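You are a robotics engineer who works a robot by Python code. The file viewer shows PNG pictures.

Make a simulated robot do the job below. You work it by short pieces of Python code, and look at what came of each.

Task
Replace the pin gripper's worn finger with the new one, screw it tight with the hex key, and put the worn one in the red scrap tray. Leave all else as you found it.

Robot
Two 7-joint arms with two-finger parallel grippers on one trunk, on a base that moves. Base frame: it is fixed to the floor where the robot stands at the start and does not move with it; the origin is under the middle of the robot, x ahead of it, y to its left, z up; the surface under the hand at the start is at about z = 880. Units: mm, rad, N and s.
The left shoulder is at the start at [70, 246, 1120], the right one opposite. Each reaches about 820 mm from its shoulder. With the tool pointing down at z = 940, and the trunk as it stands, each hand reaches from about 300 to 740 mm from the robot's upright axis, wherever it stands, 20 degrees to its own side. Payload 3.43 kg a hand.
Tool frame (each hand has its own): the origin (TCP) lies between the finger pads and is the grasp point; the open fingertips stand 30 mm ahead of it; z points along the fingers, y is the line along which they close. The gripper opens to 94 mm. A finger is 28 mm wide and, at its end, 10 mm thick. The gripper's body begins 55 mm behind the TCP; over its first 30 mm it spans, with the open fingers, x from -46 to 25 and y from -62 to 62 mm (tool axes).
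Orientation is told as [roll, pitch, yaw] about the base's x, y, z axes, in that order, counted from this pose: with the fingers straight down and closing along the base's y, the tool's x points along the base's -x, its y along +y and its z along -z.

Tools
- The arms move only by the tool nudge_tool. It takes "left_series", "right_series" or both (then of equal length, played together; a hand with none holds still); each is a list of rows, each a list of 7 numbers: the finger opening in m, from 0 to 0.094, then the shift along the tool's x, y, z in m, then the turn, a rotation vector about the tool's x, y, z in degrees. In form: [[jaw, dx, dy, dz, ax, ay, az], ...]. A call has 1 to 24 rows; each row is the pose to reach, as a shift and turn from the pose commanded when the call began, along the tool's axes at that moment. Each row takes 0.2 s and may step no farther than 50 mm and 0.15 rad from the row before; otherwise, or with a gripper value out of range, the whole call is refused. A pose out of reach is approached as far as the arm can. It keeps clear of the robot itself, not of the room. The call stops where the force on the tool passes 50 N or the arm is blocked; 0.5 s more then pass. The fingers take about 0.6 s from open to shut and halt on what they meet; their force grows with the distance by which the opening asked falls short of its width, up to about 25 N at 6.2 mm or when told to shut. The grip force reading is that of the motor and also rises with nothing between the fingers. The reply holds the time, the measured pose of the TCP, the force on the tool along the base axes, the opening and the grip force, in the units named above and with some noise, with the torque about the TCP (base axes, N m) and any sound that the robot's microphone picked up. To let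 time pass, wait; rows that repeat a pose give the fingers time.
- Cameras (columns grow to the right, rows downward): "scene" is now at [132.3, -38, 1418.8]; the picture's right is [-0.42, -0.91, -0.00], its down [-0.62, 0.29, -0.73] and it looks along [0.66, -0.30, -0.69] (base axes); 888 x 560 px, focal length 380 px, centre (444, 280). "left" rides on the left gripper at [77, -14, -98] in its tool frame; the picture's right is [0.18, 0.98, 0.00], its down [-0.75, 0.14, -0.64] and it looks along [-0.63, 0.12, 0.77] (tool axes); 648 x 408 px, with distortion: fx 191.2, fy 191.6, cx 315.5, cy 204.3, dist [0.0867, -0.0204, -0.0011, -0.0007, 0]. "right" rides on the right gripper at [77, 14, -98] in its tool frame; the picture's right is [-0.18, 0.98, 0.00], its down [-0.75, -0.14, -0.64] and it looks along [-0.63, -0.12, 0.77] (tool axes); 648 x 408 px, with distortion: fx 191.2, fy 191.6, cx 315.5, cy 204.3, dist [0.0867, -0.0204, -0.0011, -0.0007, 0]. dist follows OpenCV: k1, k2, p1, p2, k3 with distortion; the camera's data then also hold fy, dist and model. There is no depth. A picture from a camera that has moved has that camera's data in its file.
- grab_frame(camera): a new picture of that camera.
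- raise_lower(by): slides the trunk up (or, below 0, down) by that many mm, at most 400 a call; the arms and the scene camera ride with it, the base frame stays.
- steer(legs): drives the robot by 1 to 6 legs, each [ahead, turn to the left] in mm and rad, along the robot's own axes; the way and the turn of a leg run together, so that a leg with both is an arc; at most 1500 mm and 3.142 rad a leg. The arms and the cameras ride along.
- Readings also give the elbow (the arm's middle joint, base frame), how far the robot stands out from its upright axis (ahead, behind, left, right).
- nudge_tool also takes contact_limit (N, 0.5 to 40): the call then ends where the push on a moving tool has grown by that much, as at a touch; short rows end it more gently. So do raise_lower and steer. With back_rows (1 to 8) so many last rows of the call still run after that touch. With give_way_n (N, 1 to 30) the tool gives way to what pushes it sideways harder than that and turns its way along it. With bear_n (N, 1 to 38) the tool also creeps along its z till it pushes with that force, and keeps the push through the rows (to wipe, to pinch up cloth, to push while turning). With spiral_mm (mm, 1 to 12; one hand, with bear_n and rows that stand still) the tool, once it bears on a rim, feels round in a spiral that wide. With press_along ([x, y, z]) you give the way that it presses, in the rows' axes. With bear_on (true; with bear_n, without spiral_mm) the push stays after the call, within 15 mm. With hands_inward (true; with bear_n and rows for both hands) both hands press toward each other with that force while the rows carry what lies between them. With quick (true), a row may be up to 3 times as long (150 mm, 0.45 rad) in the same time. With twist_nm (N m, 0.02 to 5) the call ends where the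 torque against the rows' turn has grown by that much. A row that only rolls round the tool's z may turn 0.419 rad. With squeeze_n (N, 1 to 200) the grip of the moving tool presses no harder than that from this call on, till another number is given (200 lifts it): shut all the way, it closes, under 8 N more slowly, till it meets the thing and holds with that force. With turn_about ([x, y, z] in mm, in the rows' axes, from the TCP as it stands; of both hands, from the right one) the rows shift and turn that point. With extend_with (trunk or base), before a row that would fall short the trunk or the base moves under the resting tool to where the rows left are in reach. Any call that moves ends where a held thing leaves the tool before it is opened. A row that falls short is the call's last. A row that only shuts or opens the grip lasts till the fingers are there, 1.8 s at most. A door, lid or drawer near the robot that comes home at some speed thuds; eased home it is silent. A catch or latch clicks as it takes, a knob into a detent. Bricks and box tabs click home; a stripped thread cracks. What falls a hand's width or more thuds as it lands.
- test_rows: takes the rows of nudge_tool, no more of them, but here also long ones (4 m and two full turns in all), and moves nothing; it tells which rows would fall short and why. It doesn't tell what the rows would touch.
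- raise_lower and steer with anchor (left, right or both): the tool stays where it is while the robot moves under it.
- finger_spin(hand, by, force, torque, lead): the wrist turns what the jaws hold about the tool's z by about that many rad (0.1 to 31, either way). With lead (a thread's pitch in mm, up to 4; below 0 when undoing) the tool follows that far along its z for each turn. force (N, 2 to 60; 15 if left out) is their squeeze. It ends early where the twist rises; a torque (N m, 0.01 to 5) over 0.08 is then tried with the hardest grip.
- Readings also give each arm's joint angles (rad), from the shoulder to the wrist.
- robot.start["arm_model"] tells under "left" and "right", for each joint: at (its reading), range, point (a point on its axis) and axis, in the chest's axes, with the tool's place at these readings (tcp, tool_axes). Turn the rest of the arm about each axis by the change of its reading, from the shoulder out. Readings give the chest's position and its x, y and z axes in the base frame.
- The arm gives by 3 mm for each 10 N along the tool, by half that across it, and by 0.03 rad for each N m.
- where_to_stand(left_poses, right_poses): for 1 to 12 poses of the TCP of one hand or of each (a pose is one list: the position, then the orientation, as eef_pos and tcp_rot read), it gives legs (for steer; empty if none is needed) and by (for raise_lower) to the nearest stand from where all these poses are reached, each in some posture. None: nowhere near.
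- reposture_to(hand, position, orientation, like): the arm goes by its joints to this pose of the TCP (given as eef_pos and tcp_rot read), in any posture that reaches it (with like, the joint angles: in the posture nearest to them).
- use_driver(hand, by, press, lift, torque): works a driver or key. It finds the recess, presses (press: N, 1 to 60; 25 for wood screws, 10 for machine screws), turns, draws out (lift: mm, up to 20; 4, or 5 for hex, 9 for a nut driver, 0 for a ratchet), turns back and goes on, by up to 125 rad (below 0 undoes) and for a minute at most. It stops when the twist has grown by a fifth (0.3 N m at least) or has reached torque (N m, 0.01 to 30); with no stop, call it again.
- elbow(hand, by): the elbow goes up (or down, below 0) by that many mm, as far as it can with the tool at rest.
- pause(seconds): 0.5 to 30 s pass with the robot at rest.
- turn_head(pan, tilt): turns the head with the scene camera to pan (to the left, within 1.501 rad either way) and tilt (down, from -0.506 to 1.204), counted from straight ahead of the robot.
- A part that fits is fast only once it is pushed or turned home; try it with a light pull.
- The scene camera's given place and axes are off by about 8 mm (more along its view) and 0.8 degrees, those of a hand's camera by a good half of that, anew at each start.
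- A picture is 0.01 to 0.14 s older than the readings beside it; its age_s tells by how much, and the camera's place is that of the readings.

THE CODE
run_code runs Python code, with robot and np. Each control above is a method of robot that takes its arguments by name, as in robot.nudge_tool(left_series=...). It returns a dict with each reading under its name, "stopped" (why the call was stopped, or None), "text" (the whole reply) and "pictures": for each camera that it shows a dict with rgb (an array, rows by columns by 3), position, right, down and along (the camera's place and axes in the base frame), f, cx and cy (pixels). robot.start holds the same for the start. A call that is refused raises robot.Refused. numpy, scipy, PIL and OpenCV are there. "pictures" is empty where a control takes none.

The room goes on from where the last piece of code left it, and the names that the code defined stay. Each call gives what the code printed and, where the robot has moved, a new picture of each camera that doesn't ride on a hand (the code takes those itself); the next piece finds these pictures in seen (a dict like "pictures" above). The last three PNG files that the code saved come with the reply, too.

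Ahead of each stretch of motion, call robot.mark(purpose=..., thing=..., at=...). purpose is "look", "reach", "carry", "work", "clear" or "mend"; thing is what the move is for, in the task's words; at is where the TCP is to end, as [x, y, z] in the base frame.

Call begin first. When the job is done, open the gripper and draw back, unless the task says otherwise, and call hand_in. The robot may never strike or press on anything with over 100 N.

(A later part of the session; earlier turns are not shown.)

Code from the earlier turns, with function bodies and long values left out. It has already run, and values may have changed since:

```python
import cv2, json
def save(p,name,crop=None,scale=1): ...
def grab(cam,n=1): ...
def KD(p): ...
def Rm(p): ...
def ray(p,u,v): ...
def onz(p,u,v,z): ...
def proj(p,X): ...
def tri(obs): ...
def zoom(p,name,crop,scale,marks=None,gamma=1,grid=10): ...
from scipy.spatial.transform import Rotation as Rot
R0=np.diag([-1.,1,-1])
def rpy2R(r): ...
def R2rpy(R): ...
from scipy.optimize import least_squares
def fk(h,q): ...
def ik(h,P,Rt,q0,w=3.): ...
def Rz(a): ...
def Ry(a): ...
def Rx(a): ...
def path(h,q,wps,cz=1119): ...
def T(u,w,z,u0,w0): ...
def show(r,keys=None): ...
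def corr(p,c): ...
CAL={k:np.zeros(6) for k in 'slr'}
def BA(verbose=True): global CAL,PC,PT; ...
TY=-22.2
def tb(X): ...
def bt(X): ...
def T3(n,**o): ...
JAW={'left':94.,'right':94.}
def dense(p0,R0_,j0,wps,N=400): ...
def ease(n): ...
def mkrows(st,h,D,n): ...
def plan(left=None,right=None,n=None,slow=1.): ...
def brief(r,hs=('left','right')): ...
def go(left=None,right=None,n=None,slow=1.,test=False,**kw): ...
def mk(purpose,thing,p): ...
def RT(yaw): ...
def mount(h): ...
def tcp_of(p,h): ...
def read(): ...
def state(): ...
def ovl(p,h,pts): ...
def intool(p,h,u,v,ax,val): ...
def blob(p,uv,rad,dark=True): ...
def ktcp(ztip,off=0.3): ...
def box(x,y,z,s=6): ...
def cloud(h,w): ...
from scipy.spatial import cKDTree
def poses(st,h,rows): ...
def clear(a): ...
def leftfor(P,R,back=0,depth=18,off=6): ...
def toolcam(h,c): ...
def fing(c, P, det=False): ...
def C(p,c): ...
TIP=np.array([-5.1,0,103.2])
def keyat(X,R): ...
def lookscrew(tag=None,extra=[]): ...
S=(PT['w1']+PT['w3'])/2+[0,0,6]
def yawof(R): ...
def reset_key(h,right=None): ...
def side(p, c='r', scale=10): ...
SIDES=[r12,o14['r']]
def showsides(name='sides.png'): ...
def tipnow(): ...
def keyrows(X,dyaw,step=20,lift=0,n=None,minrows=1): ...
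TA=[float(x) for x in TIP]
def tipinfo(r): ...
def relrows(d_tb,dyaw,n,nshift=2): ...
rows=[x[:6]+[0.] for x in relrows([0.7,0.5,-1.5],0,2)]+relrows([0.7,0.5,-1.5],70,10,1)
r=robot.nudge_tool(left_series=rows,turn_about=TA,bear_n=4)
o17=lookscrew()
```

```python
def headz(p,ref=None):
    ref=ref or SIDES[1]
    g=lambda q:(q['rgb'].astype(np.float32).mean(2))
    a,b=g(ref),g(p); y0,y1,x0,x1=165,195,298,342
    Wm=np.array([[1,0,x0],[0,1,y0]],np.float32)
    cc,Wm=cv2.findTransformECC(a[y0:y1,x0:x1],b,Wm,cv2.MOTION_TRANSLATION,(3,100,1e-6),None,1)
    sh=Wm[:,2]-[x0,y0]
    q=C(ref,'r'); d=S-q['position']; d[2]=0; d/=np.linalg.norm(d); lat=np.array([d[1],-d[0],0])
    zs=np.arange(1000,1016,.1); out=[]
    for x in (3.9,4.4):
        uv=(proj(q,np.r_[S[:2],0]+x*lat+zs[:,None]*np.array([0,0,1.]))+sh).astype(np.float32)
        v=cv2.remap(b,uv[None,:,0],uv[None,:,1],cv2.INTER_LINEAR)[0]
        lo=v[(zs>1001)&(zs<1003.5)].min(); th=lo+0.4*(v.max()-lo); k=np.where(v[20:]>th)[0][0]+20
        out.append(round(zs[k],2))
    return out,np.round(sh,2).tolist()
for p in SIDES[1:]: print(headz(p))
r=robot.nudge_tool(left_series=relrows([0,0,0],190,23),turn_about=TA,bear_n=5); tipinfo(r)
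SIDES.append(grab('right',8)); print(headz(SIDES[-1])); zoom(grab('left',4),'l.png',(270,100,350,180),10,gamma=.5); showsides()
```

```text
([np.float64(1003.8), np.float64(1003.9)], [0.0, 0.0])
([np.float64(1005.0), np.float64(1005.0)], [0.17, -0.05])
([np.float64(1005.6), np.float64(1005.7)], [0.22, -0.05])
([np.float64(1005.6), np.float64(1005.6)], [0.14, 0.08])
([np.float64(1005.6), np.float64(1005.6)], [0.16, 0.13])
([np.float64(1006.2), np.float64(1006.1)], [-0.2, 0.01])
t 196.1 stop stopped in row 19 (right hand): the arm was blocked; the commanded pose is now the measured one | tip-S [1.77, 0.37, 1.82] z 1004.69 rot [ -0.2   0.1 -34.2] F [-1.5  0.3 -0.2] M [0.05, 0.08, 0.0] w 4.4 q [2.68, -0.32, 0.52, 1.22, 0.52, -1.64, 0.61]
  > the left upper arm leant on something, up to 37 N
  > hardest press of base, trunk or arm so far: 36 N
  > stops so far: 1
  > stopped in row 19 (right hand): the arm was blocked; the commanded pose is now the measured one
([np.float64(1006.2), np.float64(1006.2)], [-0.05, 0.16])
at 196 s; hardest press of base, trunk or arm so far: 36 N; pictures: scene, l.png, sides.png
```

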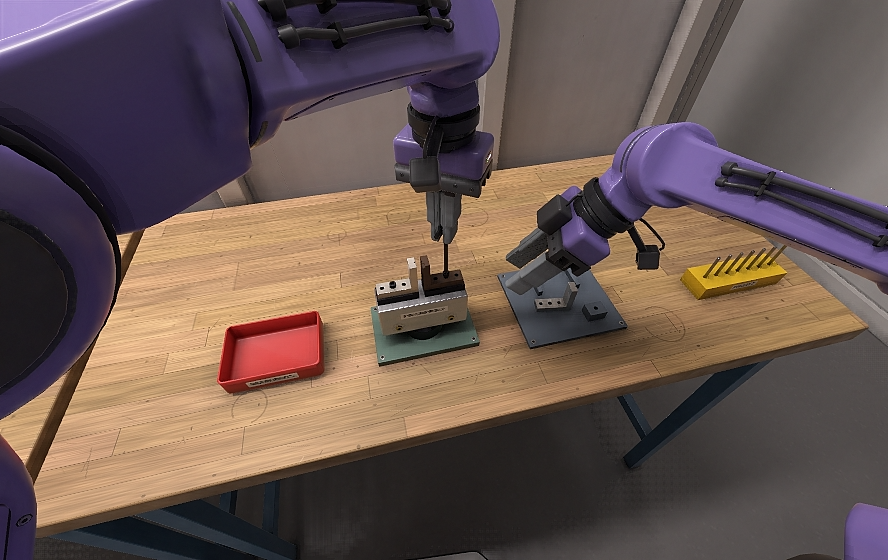

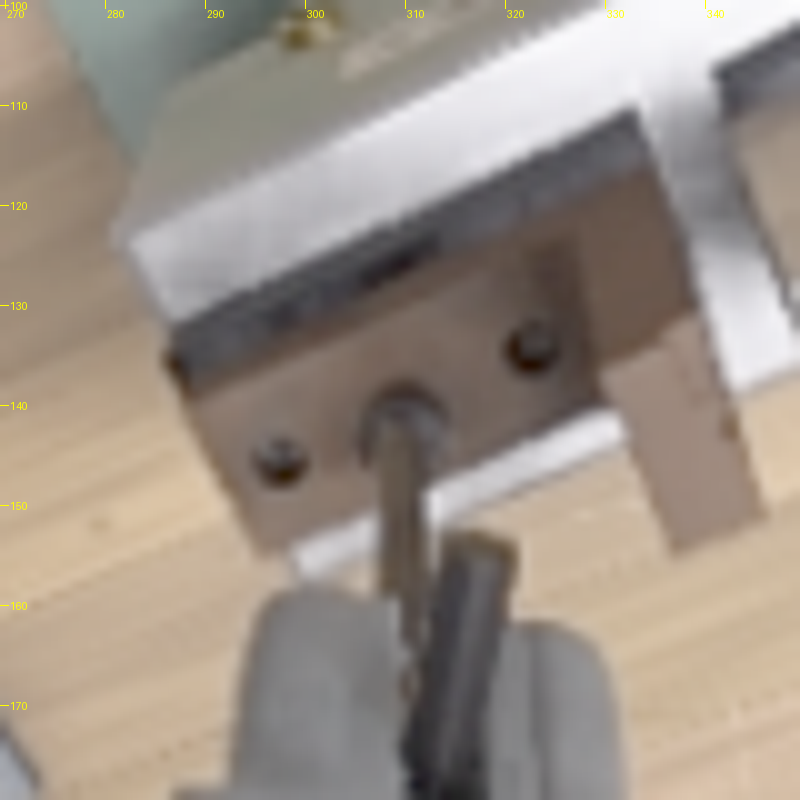

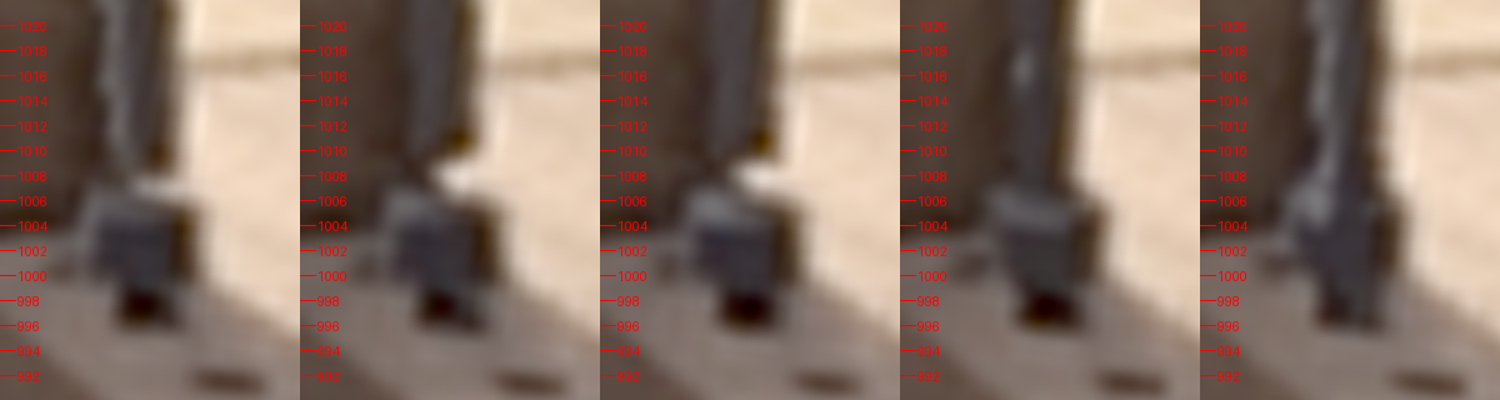

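```python
st=read(); pL=st['left']['p']; y0=yawof(st['left']['R'])
PARK1=(bt([620,105,1150]),RT(-80))
wpL=[(pL+[0,0,30],RT(y0-8),0),(pL+bt([-3,30,52]),RT(y0-18),0),(PARK1[0],PARK1[1],0)]
preS=np.r_[S[:2],1052]
wpR=[(st['right']['p']+bt([5,5,15]),Rz(TY+80)@Ry(-18)@R0,32),(bt([645,-130,1058]),Rz(TY+87)@Ry(-5)@R0,26),(preS,RT(90),24)]
a=plan(left=wpL,right=wpR,slow=1.25); t=robot.test_rows(**a)['text']; c=clear(a); print(len(a['left_series']),t,c)
for p_,R_,w_ in poses(st,'left',a['left_series']): print(tb(p_+R_@TIP))
```

```text
9 every row is in reach [64, 61, 70, 78, 84, 85, 89, 92, 93]
[ 652.2  -84.6 1019. ]
[ 651.9  -83.6 1039.4]
[ 649.6  -64.  1055. ]
[ 646.2  -39.6 1056.7]
[ 641.5  -10.8 1056.2]
[ 635.5   23.  1054.7]
[ 628.9   58.1 1051.8]
[ 623.6   86.  1048.7]
[ 620.9  100.  1046.8]
at 196 s; hardest press of base, trunk or arm so far: 36 N; pictures: scene
```

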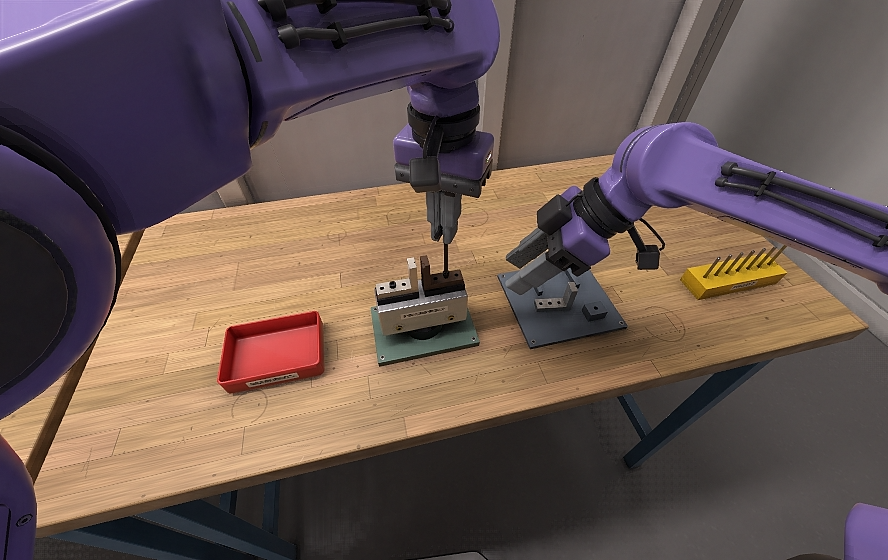

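```python
mk('mend','hex key',pL)
r=robot.elbow(hand='left',by=-70); brief(r,['left']); print(r['left_elbow'])
st=read(); pL=st['left']['p']; y0=yawof(st['left']['R'])
wpL=[(pL+[0,0,30],RT(y0-8),0),(pL+bt([-3,30,52]),RT(y0-18),0),(PARK1[0],PARK1[1],0)]
a=plan(left=wpL,right=wpR,slow=1.25); t=robot.test_rows(**a)['text']; c=clear(a); print(len(a['left_series']),t,c)
if 'every row' in t and min(c)>40 and not r['stopped']:
    mk('reach',"worn finger's screw",preS); r=go(left=wpL,right=wpR,slow=1.25); st=state()
    r18=grab('right',5); l18=grab('left',4)
    zoom(r18,'r.png',(260,110,380,230),9,gamma=.5,marks=proj(C(r18,'r'),[S+[0,0,3],PT['w1'],PT['w3']]))
    save(l18,'l.png',None,2); save(r18,'r2.png',None,2)
```

```text
t 197.7 stopped: None
  left tb [ 648.8  -81.2 1107.7] rot [ -0.3   0.1 -34.2] F [-1.0, 0.7, 1.1] M [0.02, 0.13, 0.0] w 4.5 g 24.9 q [2.19, 0.07, 1.31, 1.22, -0.27, -1.96, 1.24]
  > the left upper arm leant on something, up to 29 N
  > hardest press of base, trunk or arm so far: 36 N
  > stops so far: 1
[553.7, 14.8, 1268.7]
9 every row is in reach [65, 62, 70, 79, 85, 85, 89, 92, 93]
t 200.0 stopped: None
  left tb [ 619.7  105.6 1147.5] rot [  0.3   0.1 -80.1] F [0.3, 0.3, 0.4] M [-0.01, 0.01, 0.01] w 4.4 g 25.0 q [2.18, 0.69, 1.52, 1.74, -0.22, -2.29, 0.65]
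  right tb [ 651.1  -86.2 1051.8] rot [ 0.1  0.1 89.9] F [0.0, -0.1, -0.7] M [-0.01, 0.0, 0.01] w 24.6 g 0.0 q [2.13, 0.4, 1.26, 1.57, -0.48, -1.84, -0.04]
  > left joints allow a turn about the tool's z of: [4.189, -3.142]
  > right joints allow a turn about the tool's z of: [4.014, -3.665]
  > hardest press of base, trunk or arm so far: 36 N
  > stops so far: 1
left tb [618.86, 104.97, 1148.17] rot [0.38, 0.17, -80.03]
right tb [652.02, -87.03, 1051.15] rot [0.0, 0.19, 89.83]
at 200 s; hardest press of base, trunk or arm so far: 36 N; pictures: scene, r.png, l.png, r2.png
```

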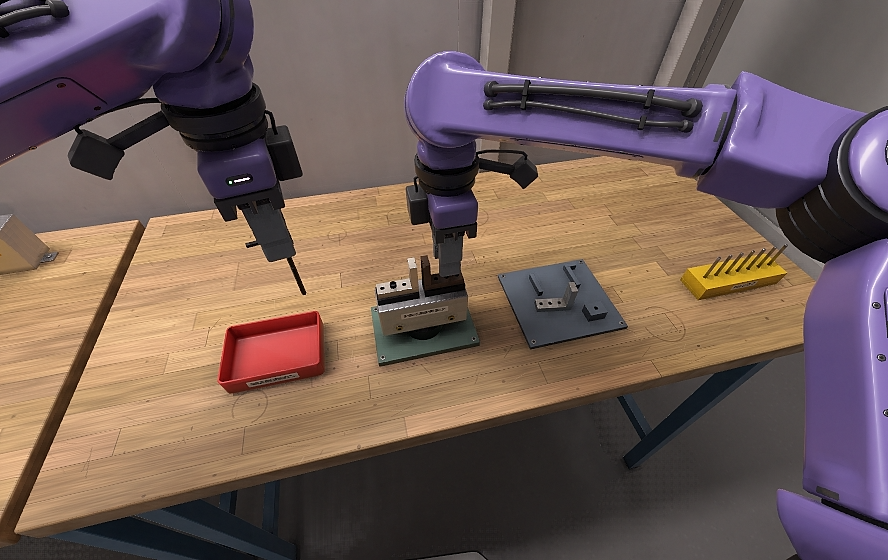

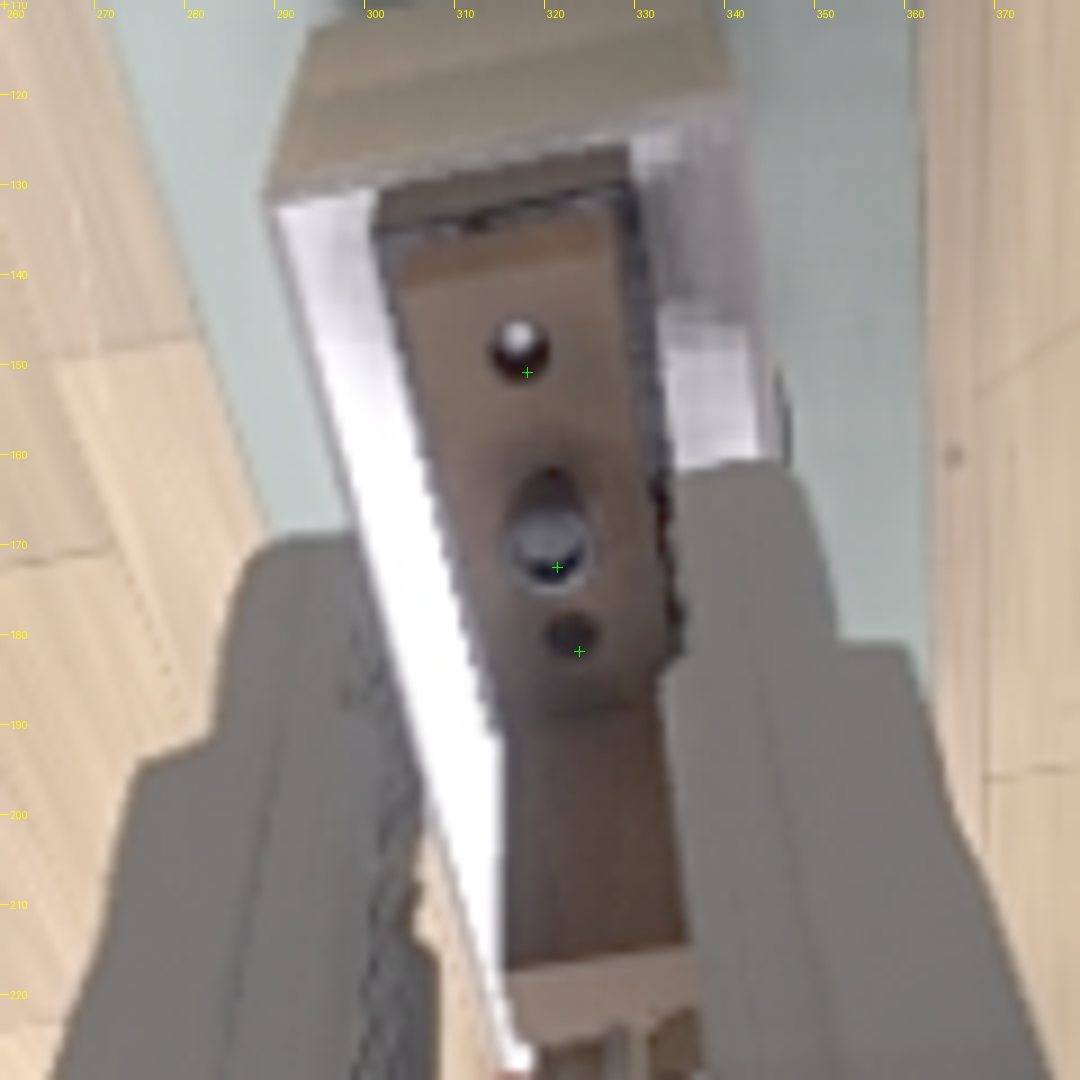

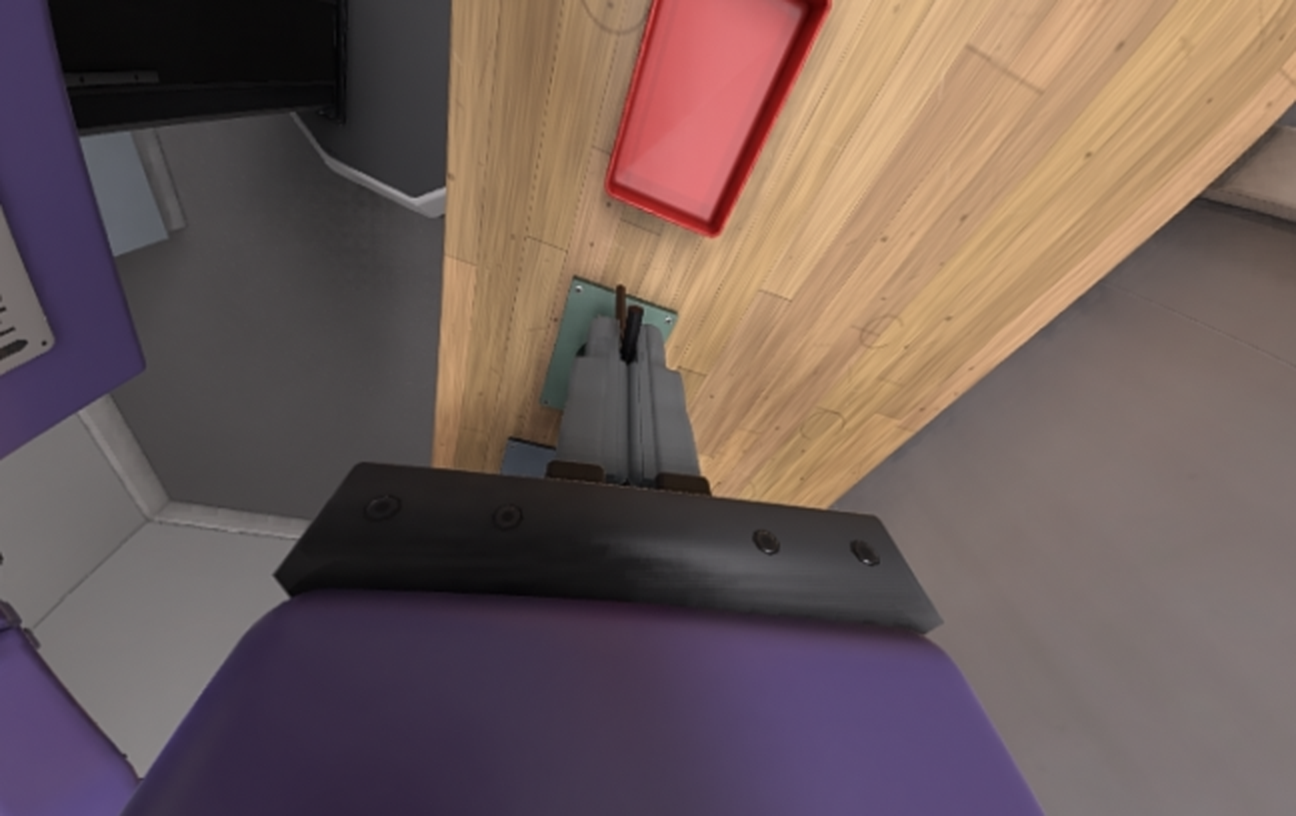

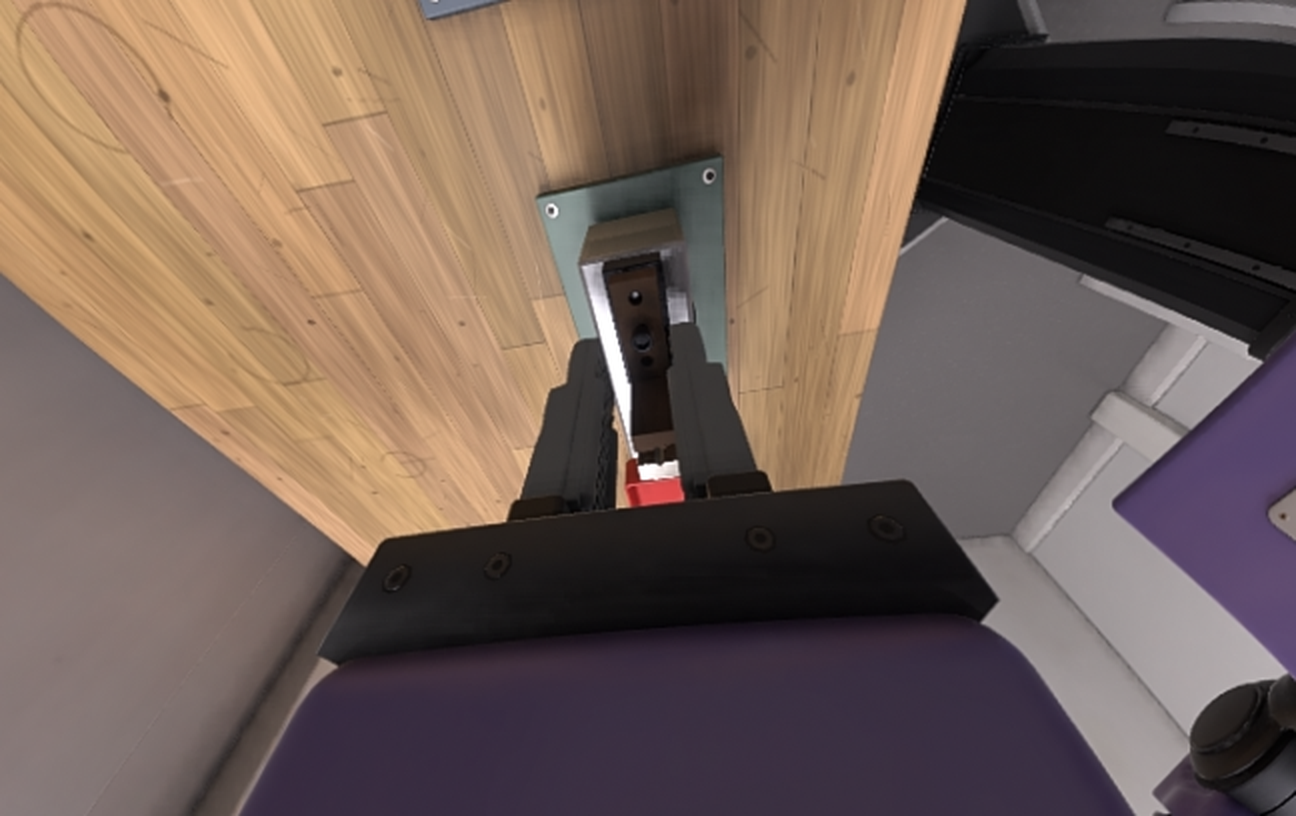

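```python
def locate(p,h,obs,sp=1.2,sr=2.5,verbose=True):
    """true TCP pose from the hand camera's picture of known points"""
    X=np.array([PT[k] if isinstance(k,str) else k for k,_ in obs]); uv=np.array([u for _,u in obs],float)
    f=lambda d:np.r_[(proj(corr(p,CAL[h[0]]+d),X)-uv).ravel()/.3,d/np.array([sp]*3+[sr]*3)]
    s=least_squares(f,np.zeros(6)); P,R=tcp_of(corr(p,s.x),h)
    if verbose: print('locate',np.round(tb(P),2).tolist(),np.round(np.degrees(R2rpy(Rz(-TY)@R)),2).tolist(),'res',np.round(s.fun[:-6]*.3,2).tolist())
    return dict(p=P,R=R,cam=corr(p,CAL[h[0]]+s.x))
def go_from(h,cur,wps,n=None,slow=1.,**kw):
    D=dense(cur['p'],cur['R'],JAW[h],wps); c=D[3][-1]*slow; m=1
    while ease(m)[0]*c>1 or (m>1 and np.diff(ease(m)).max()*c>1): m+=1
    rows=mkrows({h:cur},h,D,max(m,n or 0))
    r=robot.nudge_tool(**{h+'_series':rows},**kw); JAW[h]=wps[-1][2]; brief(r,[h]); return r
g1=blob(r18,(275.5,105),2.6); g2=blob(r18,(354.5,88),2.6); print(g1,g2)
cur=locate(r18,'right',[('w1',(317.3,148.6)),('w3',(322.9,180.1)),('greenFR',g1),('greenNR',g2)])
print('head',tb(onz(cur['cam'],320.6,170.8,1005.6)))
G=np.r_[S[:2],1029.3]
mk('reach',"worn finger's screw",G)
r=go_from('right',cur,[(G+[0,0,8],RT(90),19),(G,RT(90),17)],n=4)
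r19=grab('right',5); m=proj(C(r19,'r'),[S+[0,0,3],PT['w1'],PT['w3'],PT['greenFR'],PT['greenNR']]); print(m)
zoom(r19,'r.png',(260,120,380,240),9,gamma=.5,marks=m)
```

```text
(np.float64(275.05), np.float64(104.92)) (np.float64(354.63), np.float64(87.48))
locate [651.55, -85.48, 1051.88] [-0.06, 0.26, 89.89] res [0.06, 0.32, 0.23, 0.11, 0.23, -0.24, -0.52, -0.22]
head [ 650.5  -84.6 1005.6]
t 201.5 stopped: None
  right tb [ 650.5  -83.5 1029.4] rot [-0.1 -0.5 90.4] F [-0.5, 0.4, -0.3] M [-0.02, -0.04, -0.03] w 17.1 g 0.1 q [2.08, 0.42, 1.28, 1.61, -0.55, -1.79, -0.04]
  > right joints allow a turn about the tool's z of: [4.014, -3.665]
  > hardest press of base, trunk or arm so far: 36 N
  > stops so far: 1
[[319.6 185.9]
 [316.1 162.1]
 [322.4 194.6]
 [270.9 108.8]
 [356.3  90.9]]
at 201 s; hardest press of base, trunk or arm so far: 36 N; pictures: scene, r.png
```

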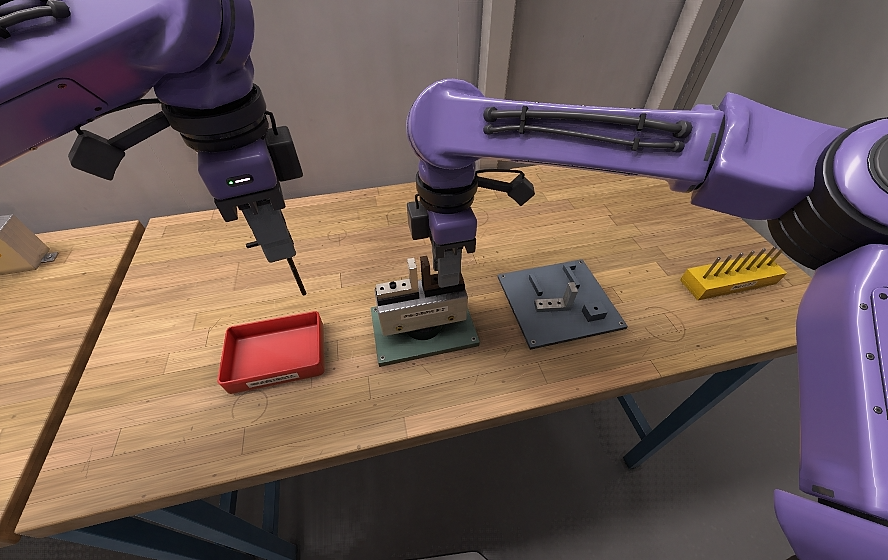

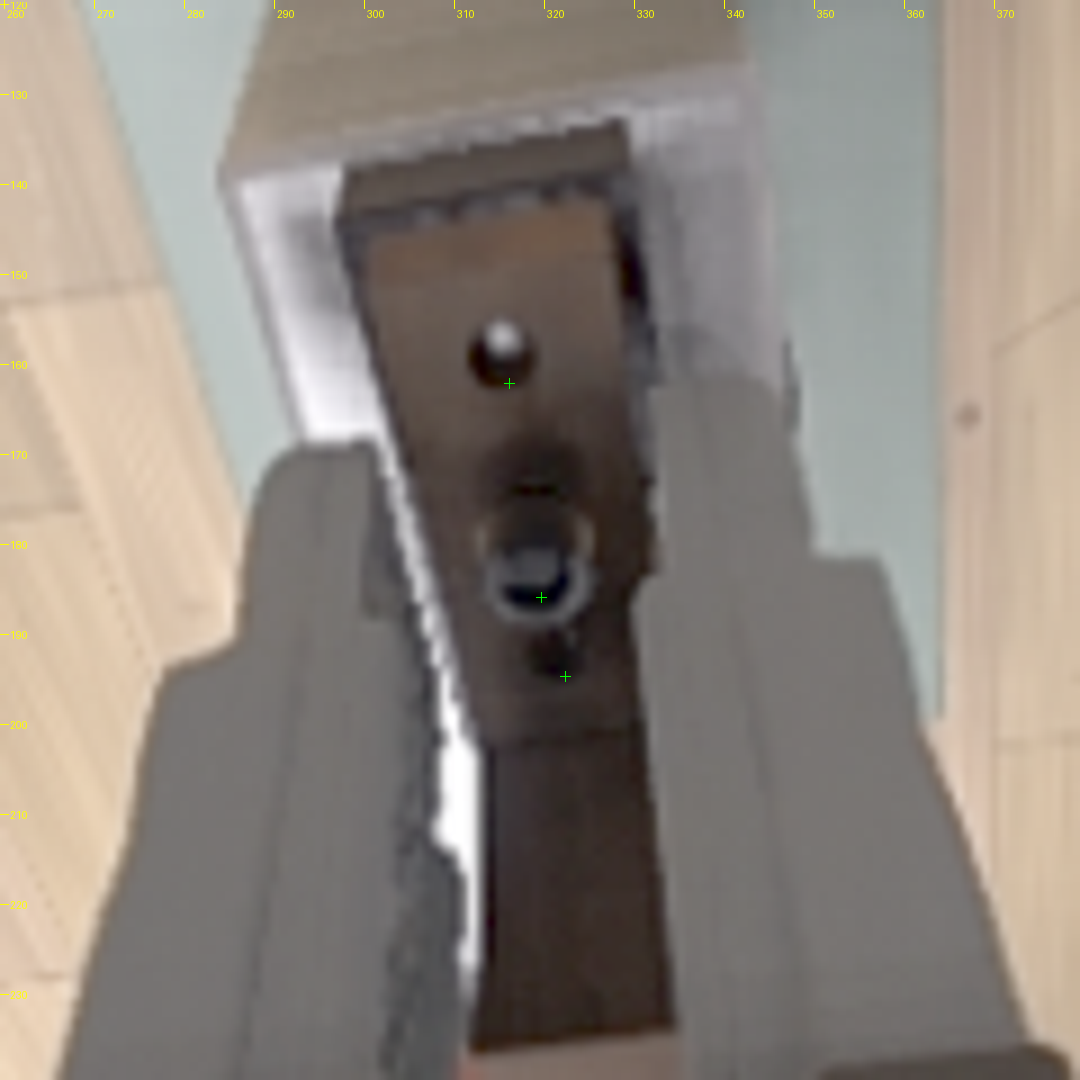

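```python
cur=locate(r19,'right',[('w1',(315.4,159)),('w3',(321.4,192)),('greenFR',blob(r19,(270,107.5),2.6)),('greenNR',blob(r19,(355.5,89.5),2.6))])
print(cur['R'].T@(S+[0,0,2.7]-cur['p']))
r=robot.nudge_tool(right_series=[[0.0,0,0,0,0,0,0]]*2); JAW['right']=0; brief(r,['right'])
r20=grab('right',5)
if 5<r['right_grip_width']<11:
    mk('carry',"worn finger's screw",G+[0,0,22])
    r=robot.nudge_tool(right_series=[[0.0,0,0,-z/1000,0,0,0] for z in (1,2.5,5,9,14,19,22)],contact_limit=4); brief(r,['right'])
r21=grab('right',5)
zoom(r20,'r0.png',(280,130,360,210),10,gamma=.5); zoom(r21,'r.png',(280,130,360,210),10,gamma=.5)
s21=grab('scene',4); zoom(s21,'s.png',(400,225,490,305),10,gamma=.6)
```

```text
locate [649.97, -84.47, 1031.18] [-0.21, -0.33, 90.39] res [0.03, 0.29, 0.3, 0.19, 0.23, -0.24, -0.59, -0.26]
[ 0.5 -0.3 25.6]
t 202.2 stopped: None
  right tb [ 650.9  -83.2 1029.4] rot [-0.1 -0.3 90.3] F [0.9, 0.2, 1.0] M [-0.01, -0.01, -0.01] w 8.5 g 25.2 q [2.08, 0.42, 1.28, 1.6, -0.55, -1.79, -0.04]
  > right joints allow a turn about the tool's z of: [4.014, -3.665]
  > hardest press of base, trunk or arm so far: 36 N
  > stops so far: 1
t 203.4 stopped: stopped in row 4 (right hand): the force on the tool changed by as much as was asked; the commanded pose now lies on the row's line, as far along as the tool got
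  right tb [ 650.8  -83.3 1029.4] rot [-0.1 -0.3 90.3] F [0.7, -1.1, 0.8] M [-0.07, 0.03, 0.03] w 8.5 g 24.8 q [2.08, 0.42, 1.27, 1.61, -0.55, -1.79, -0.04]
  > right joints allow a turn about the tool's z of: [4.014, -3.665]
  > hardest press of base, trunk or arm so far: 36 N
  > stops so far: 1
  > stopped in row 4 (right hand): the force on the tool changed by as much as was asked; the commanded pose now lies on the row's line, as far along as the tool got
at 203 s; hardest press of base, trunk or arm so far: 36 N; pictures: scene, r0.png, r.png, s.png
```

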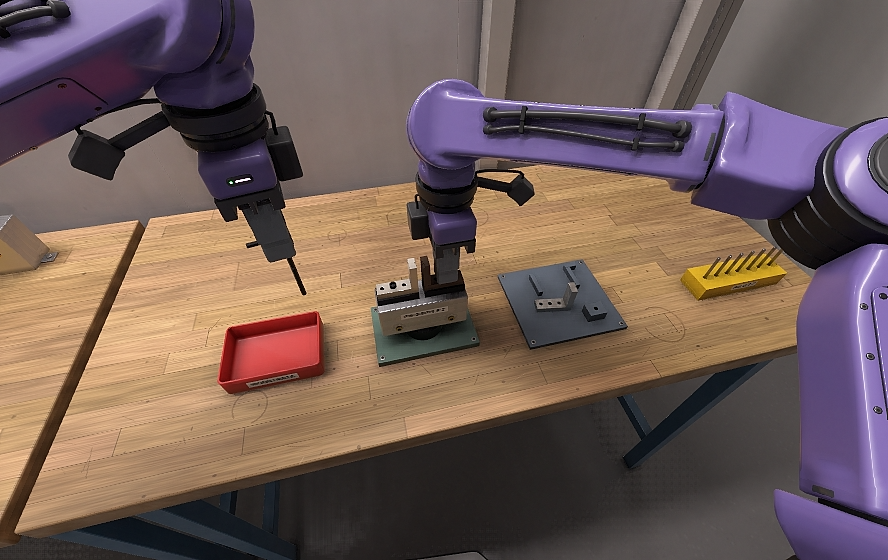

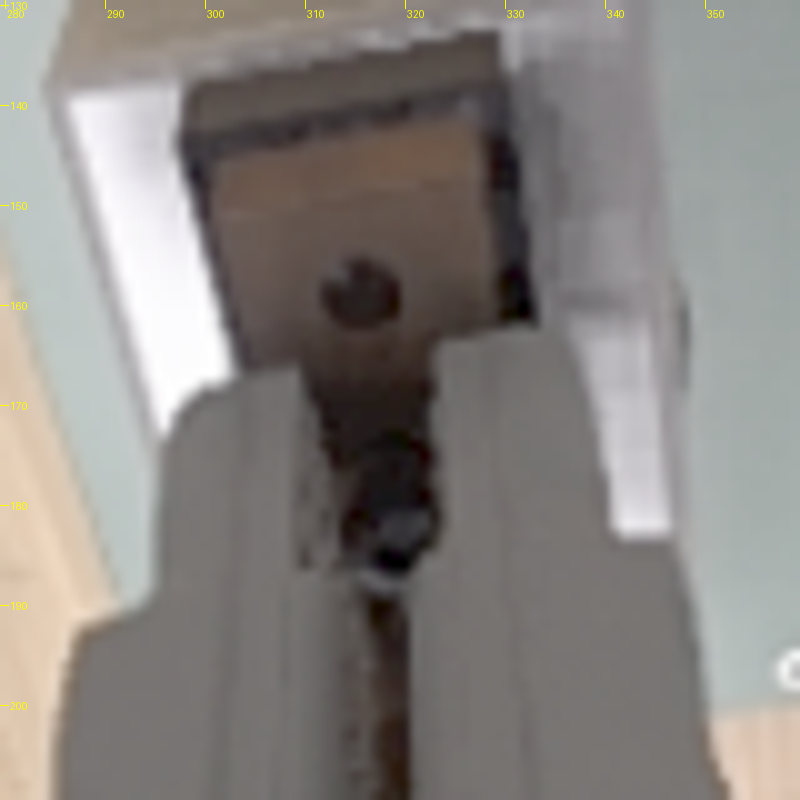

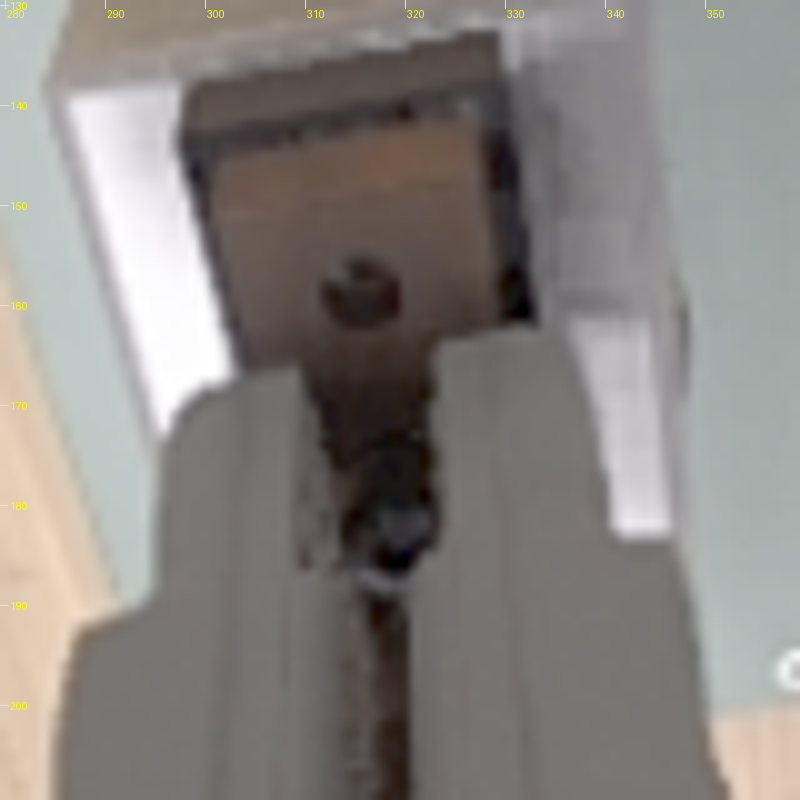

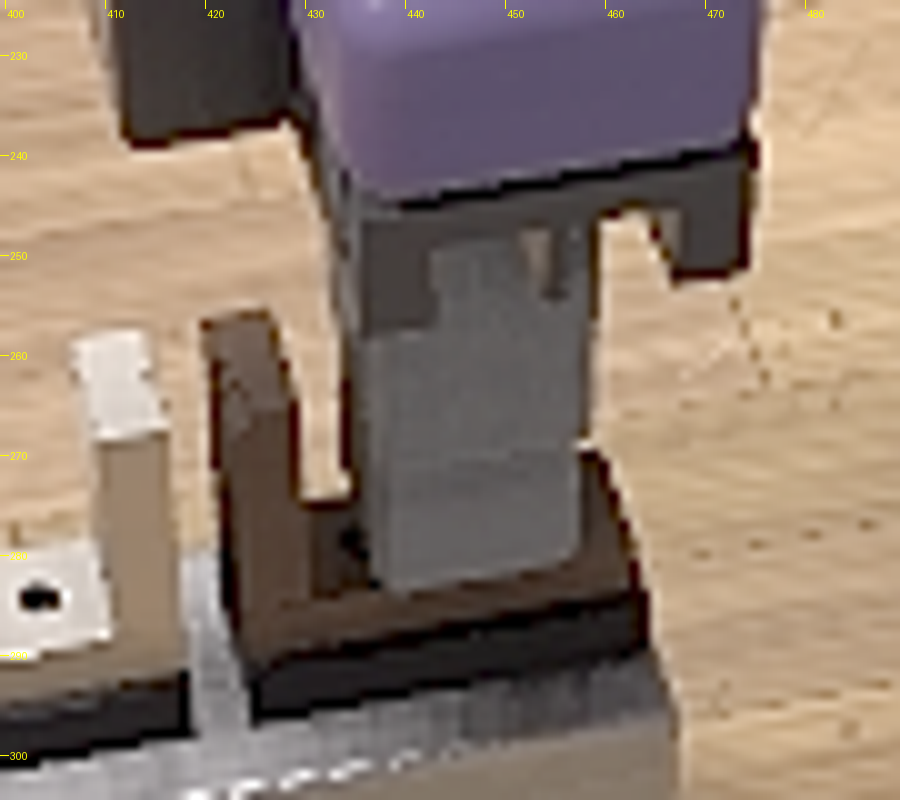

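```python
c19=locate(r19,'right',[('w1',(315.4,159)),('w3',(321.4,192)),('greenFR',blob(r19,(270,107.5),2.6)),('greenNR',blob(r19,(355.5,89.5),2.6))])
print(tb(onz(c19['cam'],313.2,202.3,996.9)),tb(onz(c19['cam'],330.4,200.4,996.9)),tb(onz(c19['cam'],311.8,236.5,1037)),tb(onz(c19['cam'],334.5,234,1037)))
def track(p,h='right',names=('greenFR','greenNR','w1'),verbose=True):
    q=C(p,h[0]); obs=[]
    for n in names:
        uv=proj(q,PT[n])[0]
        try: obs.append((n,blob(p,uv,4.5 if n[0]=='w' else 2.8)))
        except Exception as e: pass
    return obs
up=box((640.3,660.3),(-60.3,-50),(997,1037),1); up=bt(up.T).T; upT=cKDTree(up)
def fing_cloud(w): 
    return np.vstack([np.vstack([box((-14,14),(g*w/2,g*(w/2+10.5)),(0,30),1),box((-14,14),(g*w/2,g*(w/2+15.5)),(-15,0),1)]) for g in (1,-1)])
for off in (8,9):
  for w in (8.5,12.5):
    print(off,w,[round(upT.query(fing_cloud(w)@RT(y).T+np.r_[S[:2],1029.3]+RT(y)@[off,0,0])[0].min(),1) for y in range(-10,91,10)])
```

```text
locate [649.97, -84.47, 1031.18] [-0.21, -0.33, 90.39] res [0.03, 0.29, 0.3, 0.19, 0.23, -0.24, -0.59, -0.26]
[659.7 -59.5 996.9] [644.3 -59.  996.9] [ 660.2  -60.3 1037. ] [ 643.5  -60.1 1037. ]
8 8.5 [np.float64(2.7), np.float64(4.8), np.float64(4.1), np.float64(4.0), np.float64(4.5), np.float64(5.6), np.float64(7.4), np.float64(10.3), np.float64(13.6), np.float64(16.4), np.float64(18.6)]
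8 12.5 [np.float64(0.8), np.float64(2.8), np.float64(2.1), np.float64(2.1), np.float64(2.8), np.float64(4.1), np.float64(6.6), np.float64(10.2), np.float64(13.6), np.float64(16.4), np.float64(18.6)]
9 8.5 [np.float64(2.7), np.float64(4.8), np.float64(4.3), np.float64(4.3), np.float64(5.0), np.float64(6.2), np.float64(8.2), np.float64(11.3), np.float64(14.6), np.float64(17.4), np.float64(19.6)]
9 12.5 [np.float64(0.8), np.float64(2.8), np.float64(2.3), np.float64(2.5), np.float64(3.3), np.float64(4.7), np.float64(7.5), np.float64(11.2), np.float64(14.6), np.float64(17.4), np.float64(19.6)]
at 203 s; hardest press of base, trunk or arm so far: 36 N; pictures: none, as the robot has not moved
```

```python
HEAD=[-8.,0.,27.]
cur=locate(r21,'right',[('w1',(315.5,158.8)),('greenFR',blob(r21,(270,107.5),2.6)),('greenNR',blob(r21,(355.5,89.5),2.6))])
def spinpose(y,z=1029.3): return np.r_[S[:2],z]+RT(y)@[8,0,0],RT(y)
mk('work',"worn finger's screw",spinpose(5)[0])
rows=[[0.012,0,0,0,0,0,0]]
for y in [90]+list(np.linspace(90,5,12)[1:]):
    p_,R_=spinpose(y); rows.append([0.012,*map(float,cur['R'].T@(p_-cur['p'])/1000),*map(float,np.degrees(Rot.from_matrix(cur['R'].T@R_).as_rotvec()))])
r=robot.nudge_tool(right_series=rows); JAW['right']=12; brief(r,['right'])
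r22=grab('right',5); m=proj(C(r22,'r'),[S+[0,0,2.7],PT['w1'],PT['w3'],PT['greenFR'],PT['greenNR'],PT['greenNL']]); print(m)
zoom(r22,'r.png',(260,120,380,240),9,gamma=.5,marks=np.vstack([m,ovl(r22,'right',[[-8,0,23.7]])]))
save(r22,'r2.png',None,2)
```

```text
locate [650.36, -84.02, 1030.38] [-0.27, -0.33, 90.28] res [0.35, 0.36, 0.09, -0.29, -0.52, -0.1]
t 206.6 stopped: None
  right tb [ 643.4  -85.1 1029.9] rot [ 0.  -0.1  4.8] F [0.3, 0.0, 0.2] M [0.01, -0.02, -0.03] w 11.7 g 0.1 q [2.38, 0.29, 0.93, 1.64, -0.35, -1.51, 1.2]
  > right joints allow a turn about the tool's z of: [2.443, -5.236]
  > hardest press of base, trunk or arm so far: 36 N
  > stops so far: 1
[[321.5 191.5]
 [302.5 186.8]
 [340.2 183.7]
 [298.  173.9]
 [283.8  96.6]
 [425.5  77.8]]
at 207 s; hardest press of base, trunk or arm so far: 36 N; pictures: scene, r.png, r2.png
```

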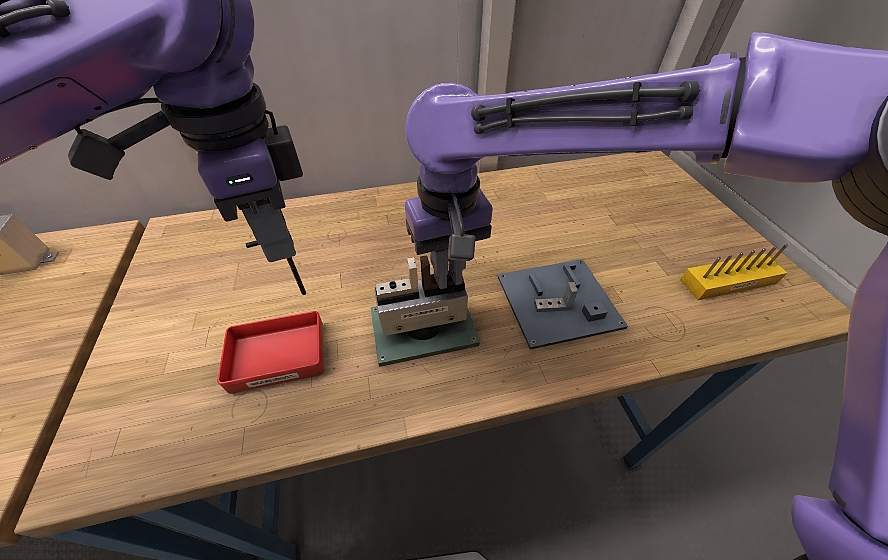

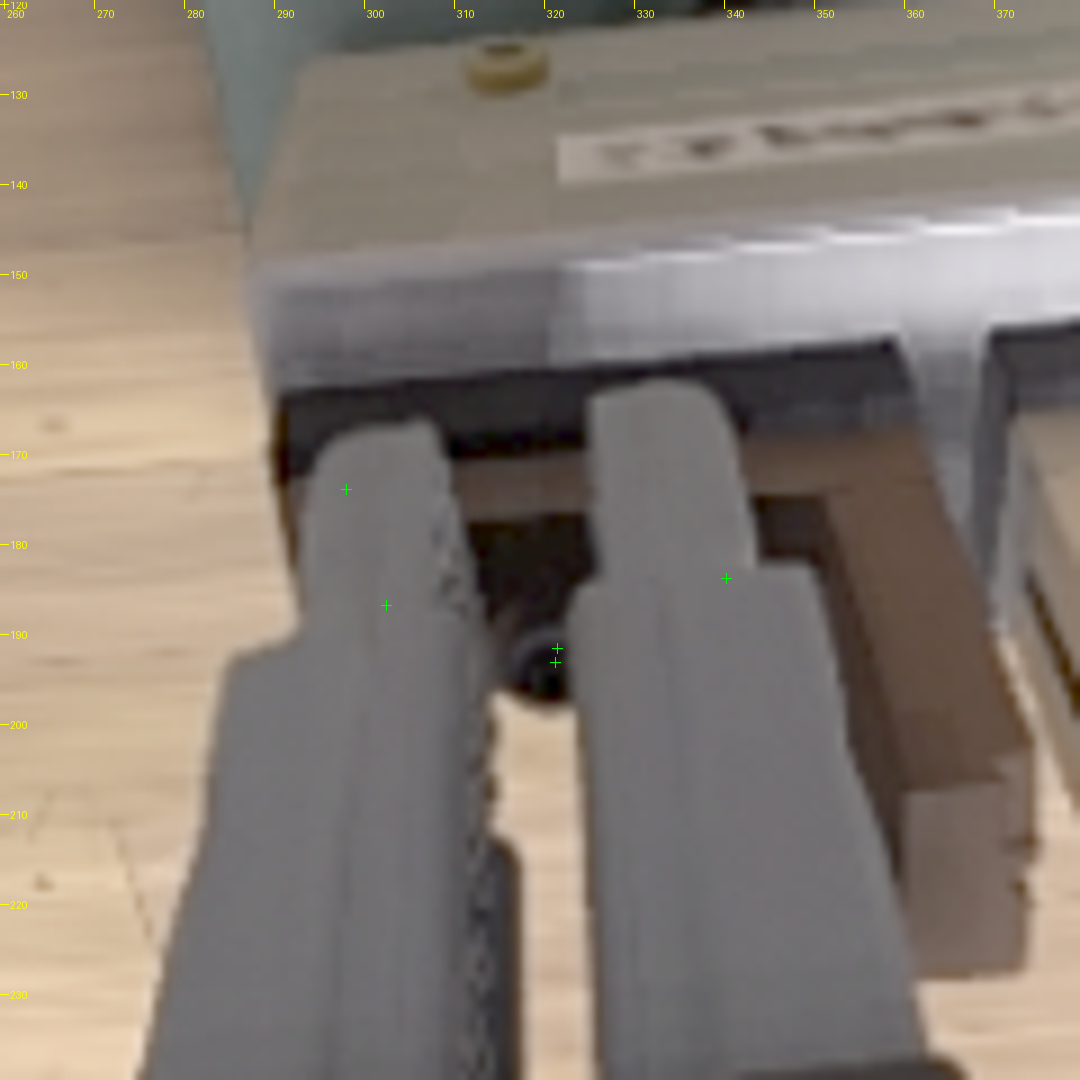

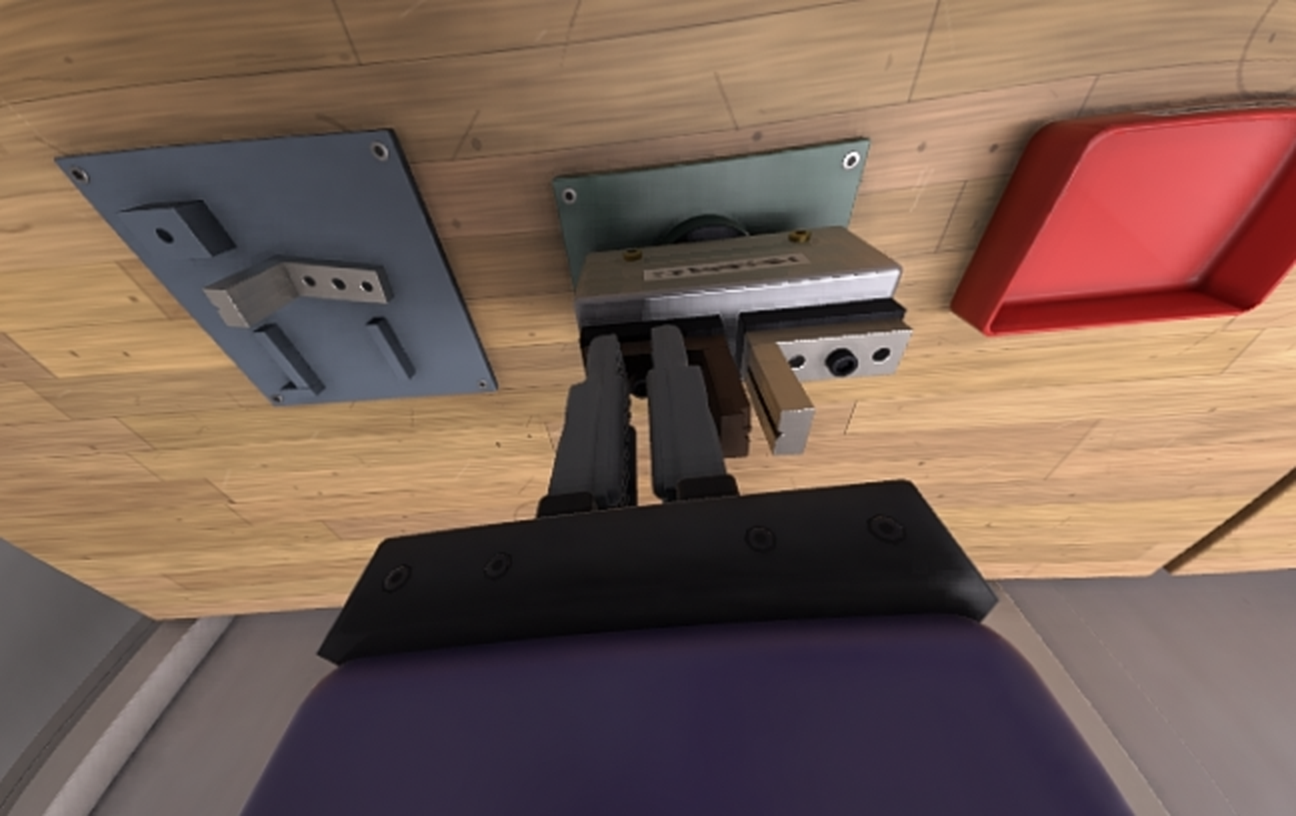

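```python
def stroke(az,rise,step=19):
    n=int(np.ceil(abs(az)/step)); e=ease(n+1)
    rows=[[0.,0,0,0,0,0,0]]+[[0.,0,0,float(-rise*s/1000),0,0,float(az*s)] for s in e]
    return rows+[rows[-1]]
def unstroke(az,rise,step=19,w=0.012):
    n=int(np.ceil(abs(az)/step)); e=ease(n+1)
    return [[w,0,0,0,0,0,0]]+[[w,0,0,float(-rise*min(1,2*s)/1000),0,0,float(az*s)] for s in e]
def rinfo(r): print('t',r['time_s'],r['stopped'],tb(r['right_eef_pos']),'yaw %.1f'%yawof(rpy2R(r['right_tcp_rot'])),'F',tb(r['right_force']),'M',r['right_torque'],'w',r['right_grip_width'],np.round(r['right_joint angles'],2).tolist(),[l for l in r['text'].split('\n') if 'lean' in l or 'sound' in l or 'mean' in l or 'heard' in l])
mk('work',"worn finger's screw",spinpose(175)[0])
try: r=robot.nudge_tool(right_series=stroke(-170,1.5),turn_about=HEAD); STEP=19
except robot.Refused as e:
    print(e); STEP=8.2; r=robot.nudge_tool(right_series=stroke(-170,1.5,8.2)[:24],turn_about=HEAD)
JAW['right']=0; rinfo(r)
r23=grab('right',5); m=proj(C(r23,'r'),[S+[0,0,2.7],PT['w1'],PT['w3'],PT['greenFR'],PT['greenFL']]); print(m)
zoom(r23,'r.png',(260,120,380,240),9,gamma=.5,marks=np.vstack([m,ovl(r23,'right',[[-8,0,23.7]])]))
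```

```text
row 3 steps farther than a row can; nothing moved
t 211.8 None [ 660.2  -85.1 1029. ] yaw 174.8 F [ 2.  -0.2 -0.7] M [-0.07, -0.08, -0.02] w 8.7 [1.82, 0.43, 1.58, 1.56, -0.63, -2.09, -1.31] []
[[319.7 194.4]
 [338.  183.8]
 [301.7 192.1]
 [337.7  86. ]
 [215.  125.2]]
at 212 s; hardest press of base, trunk or arm so far: 36 N; pictures: scene, r.png
```

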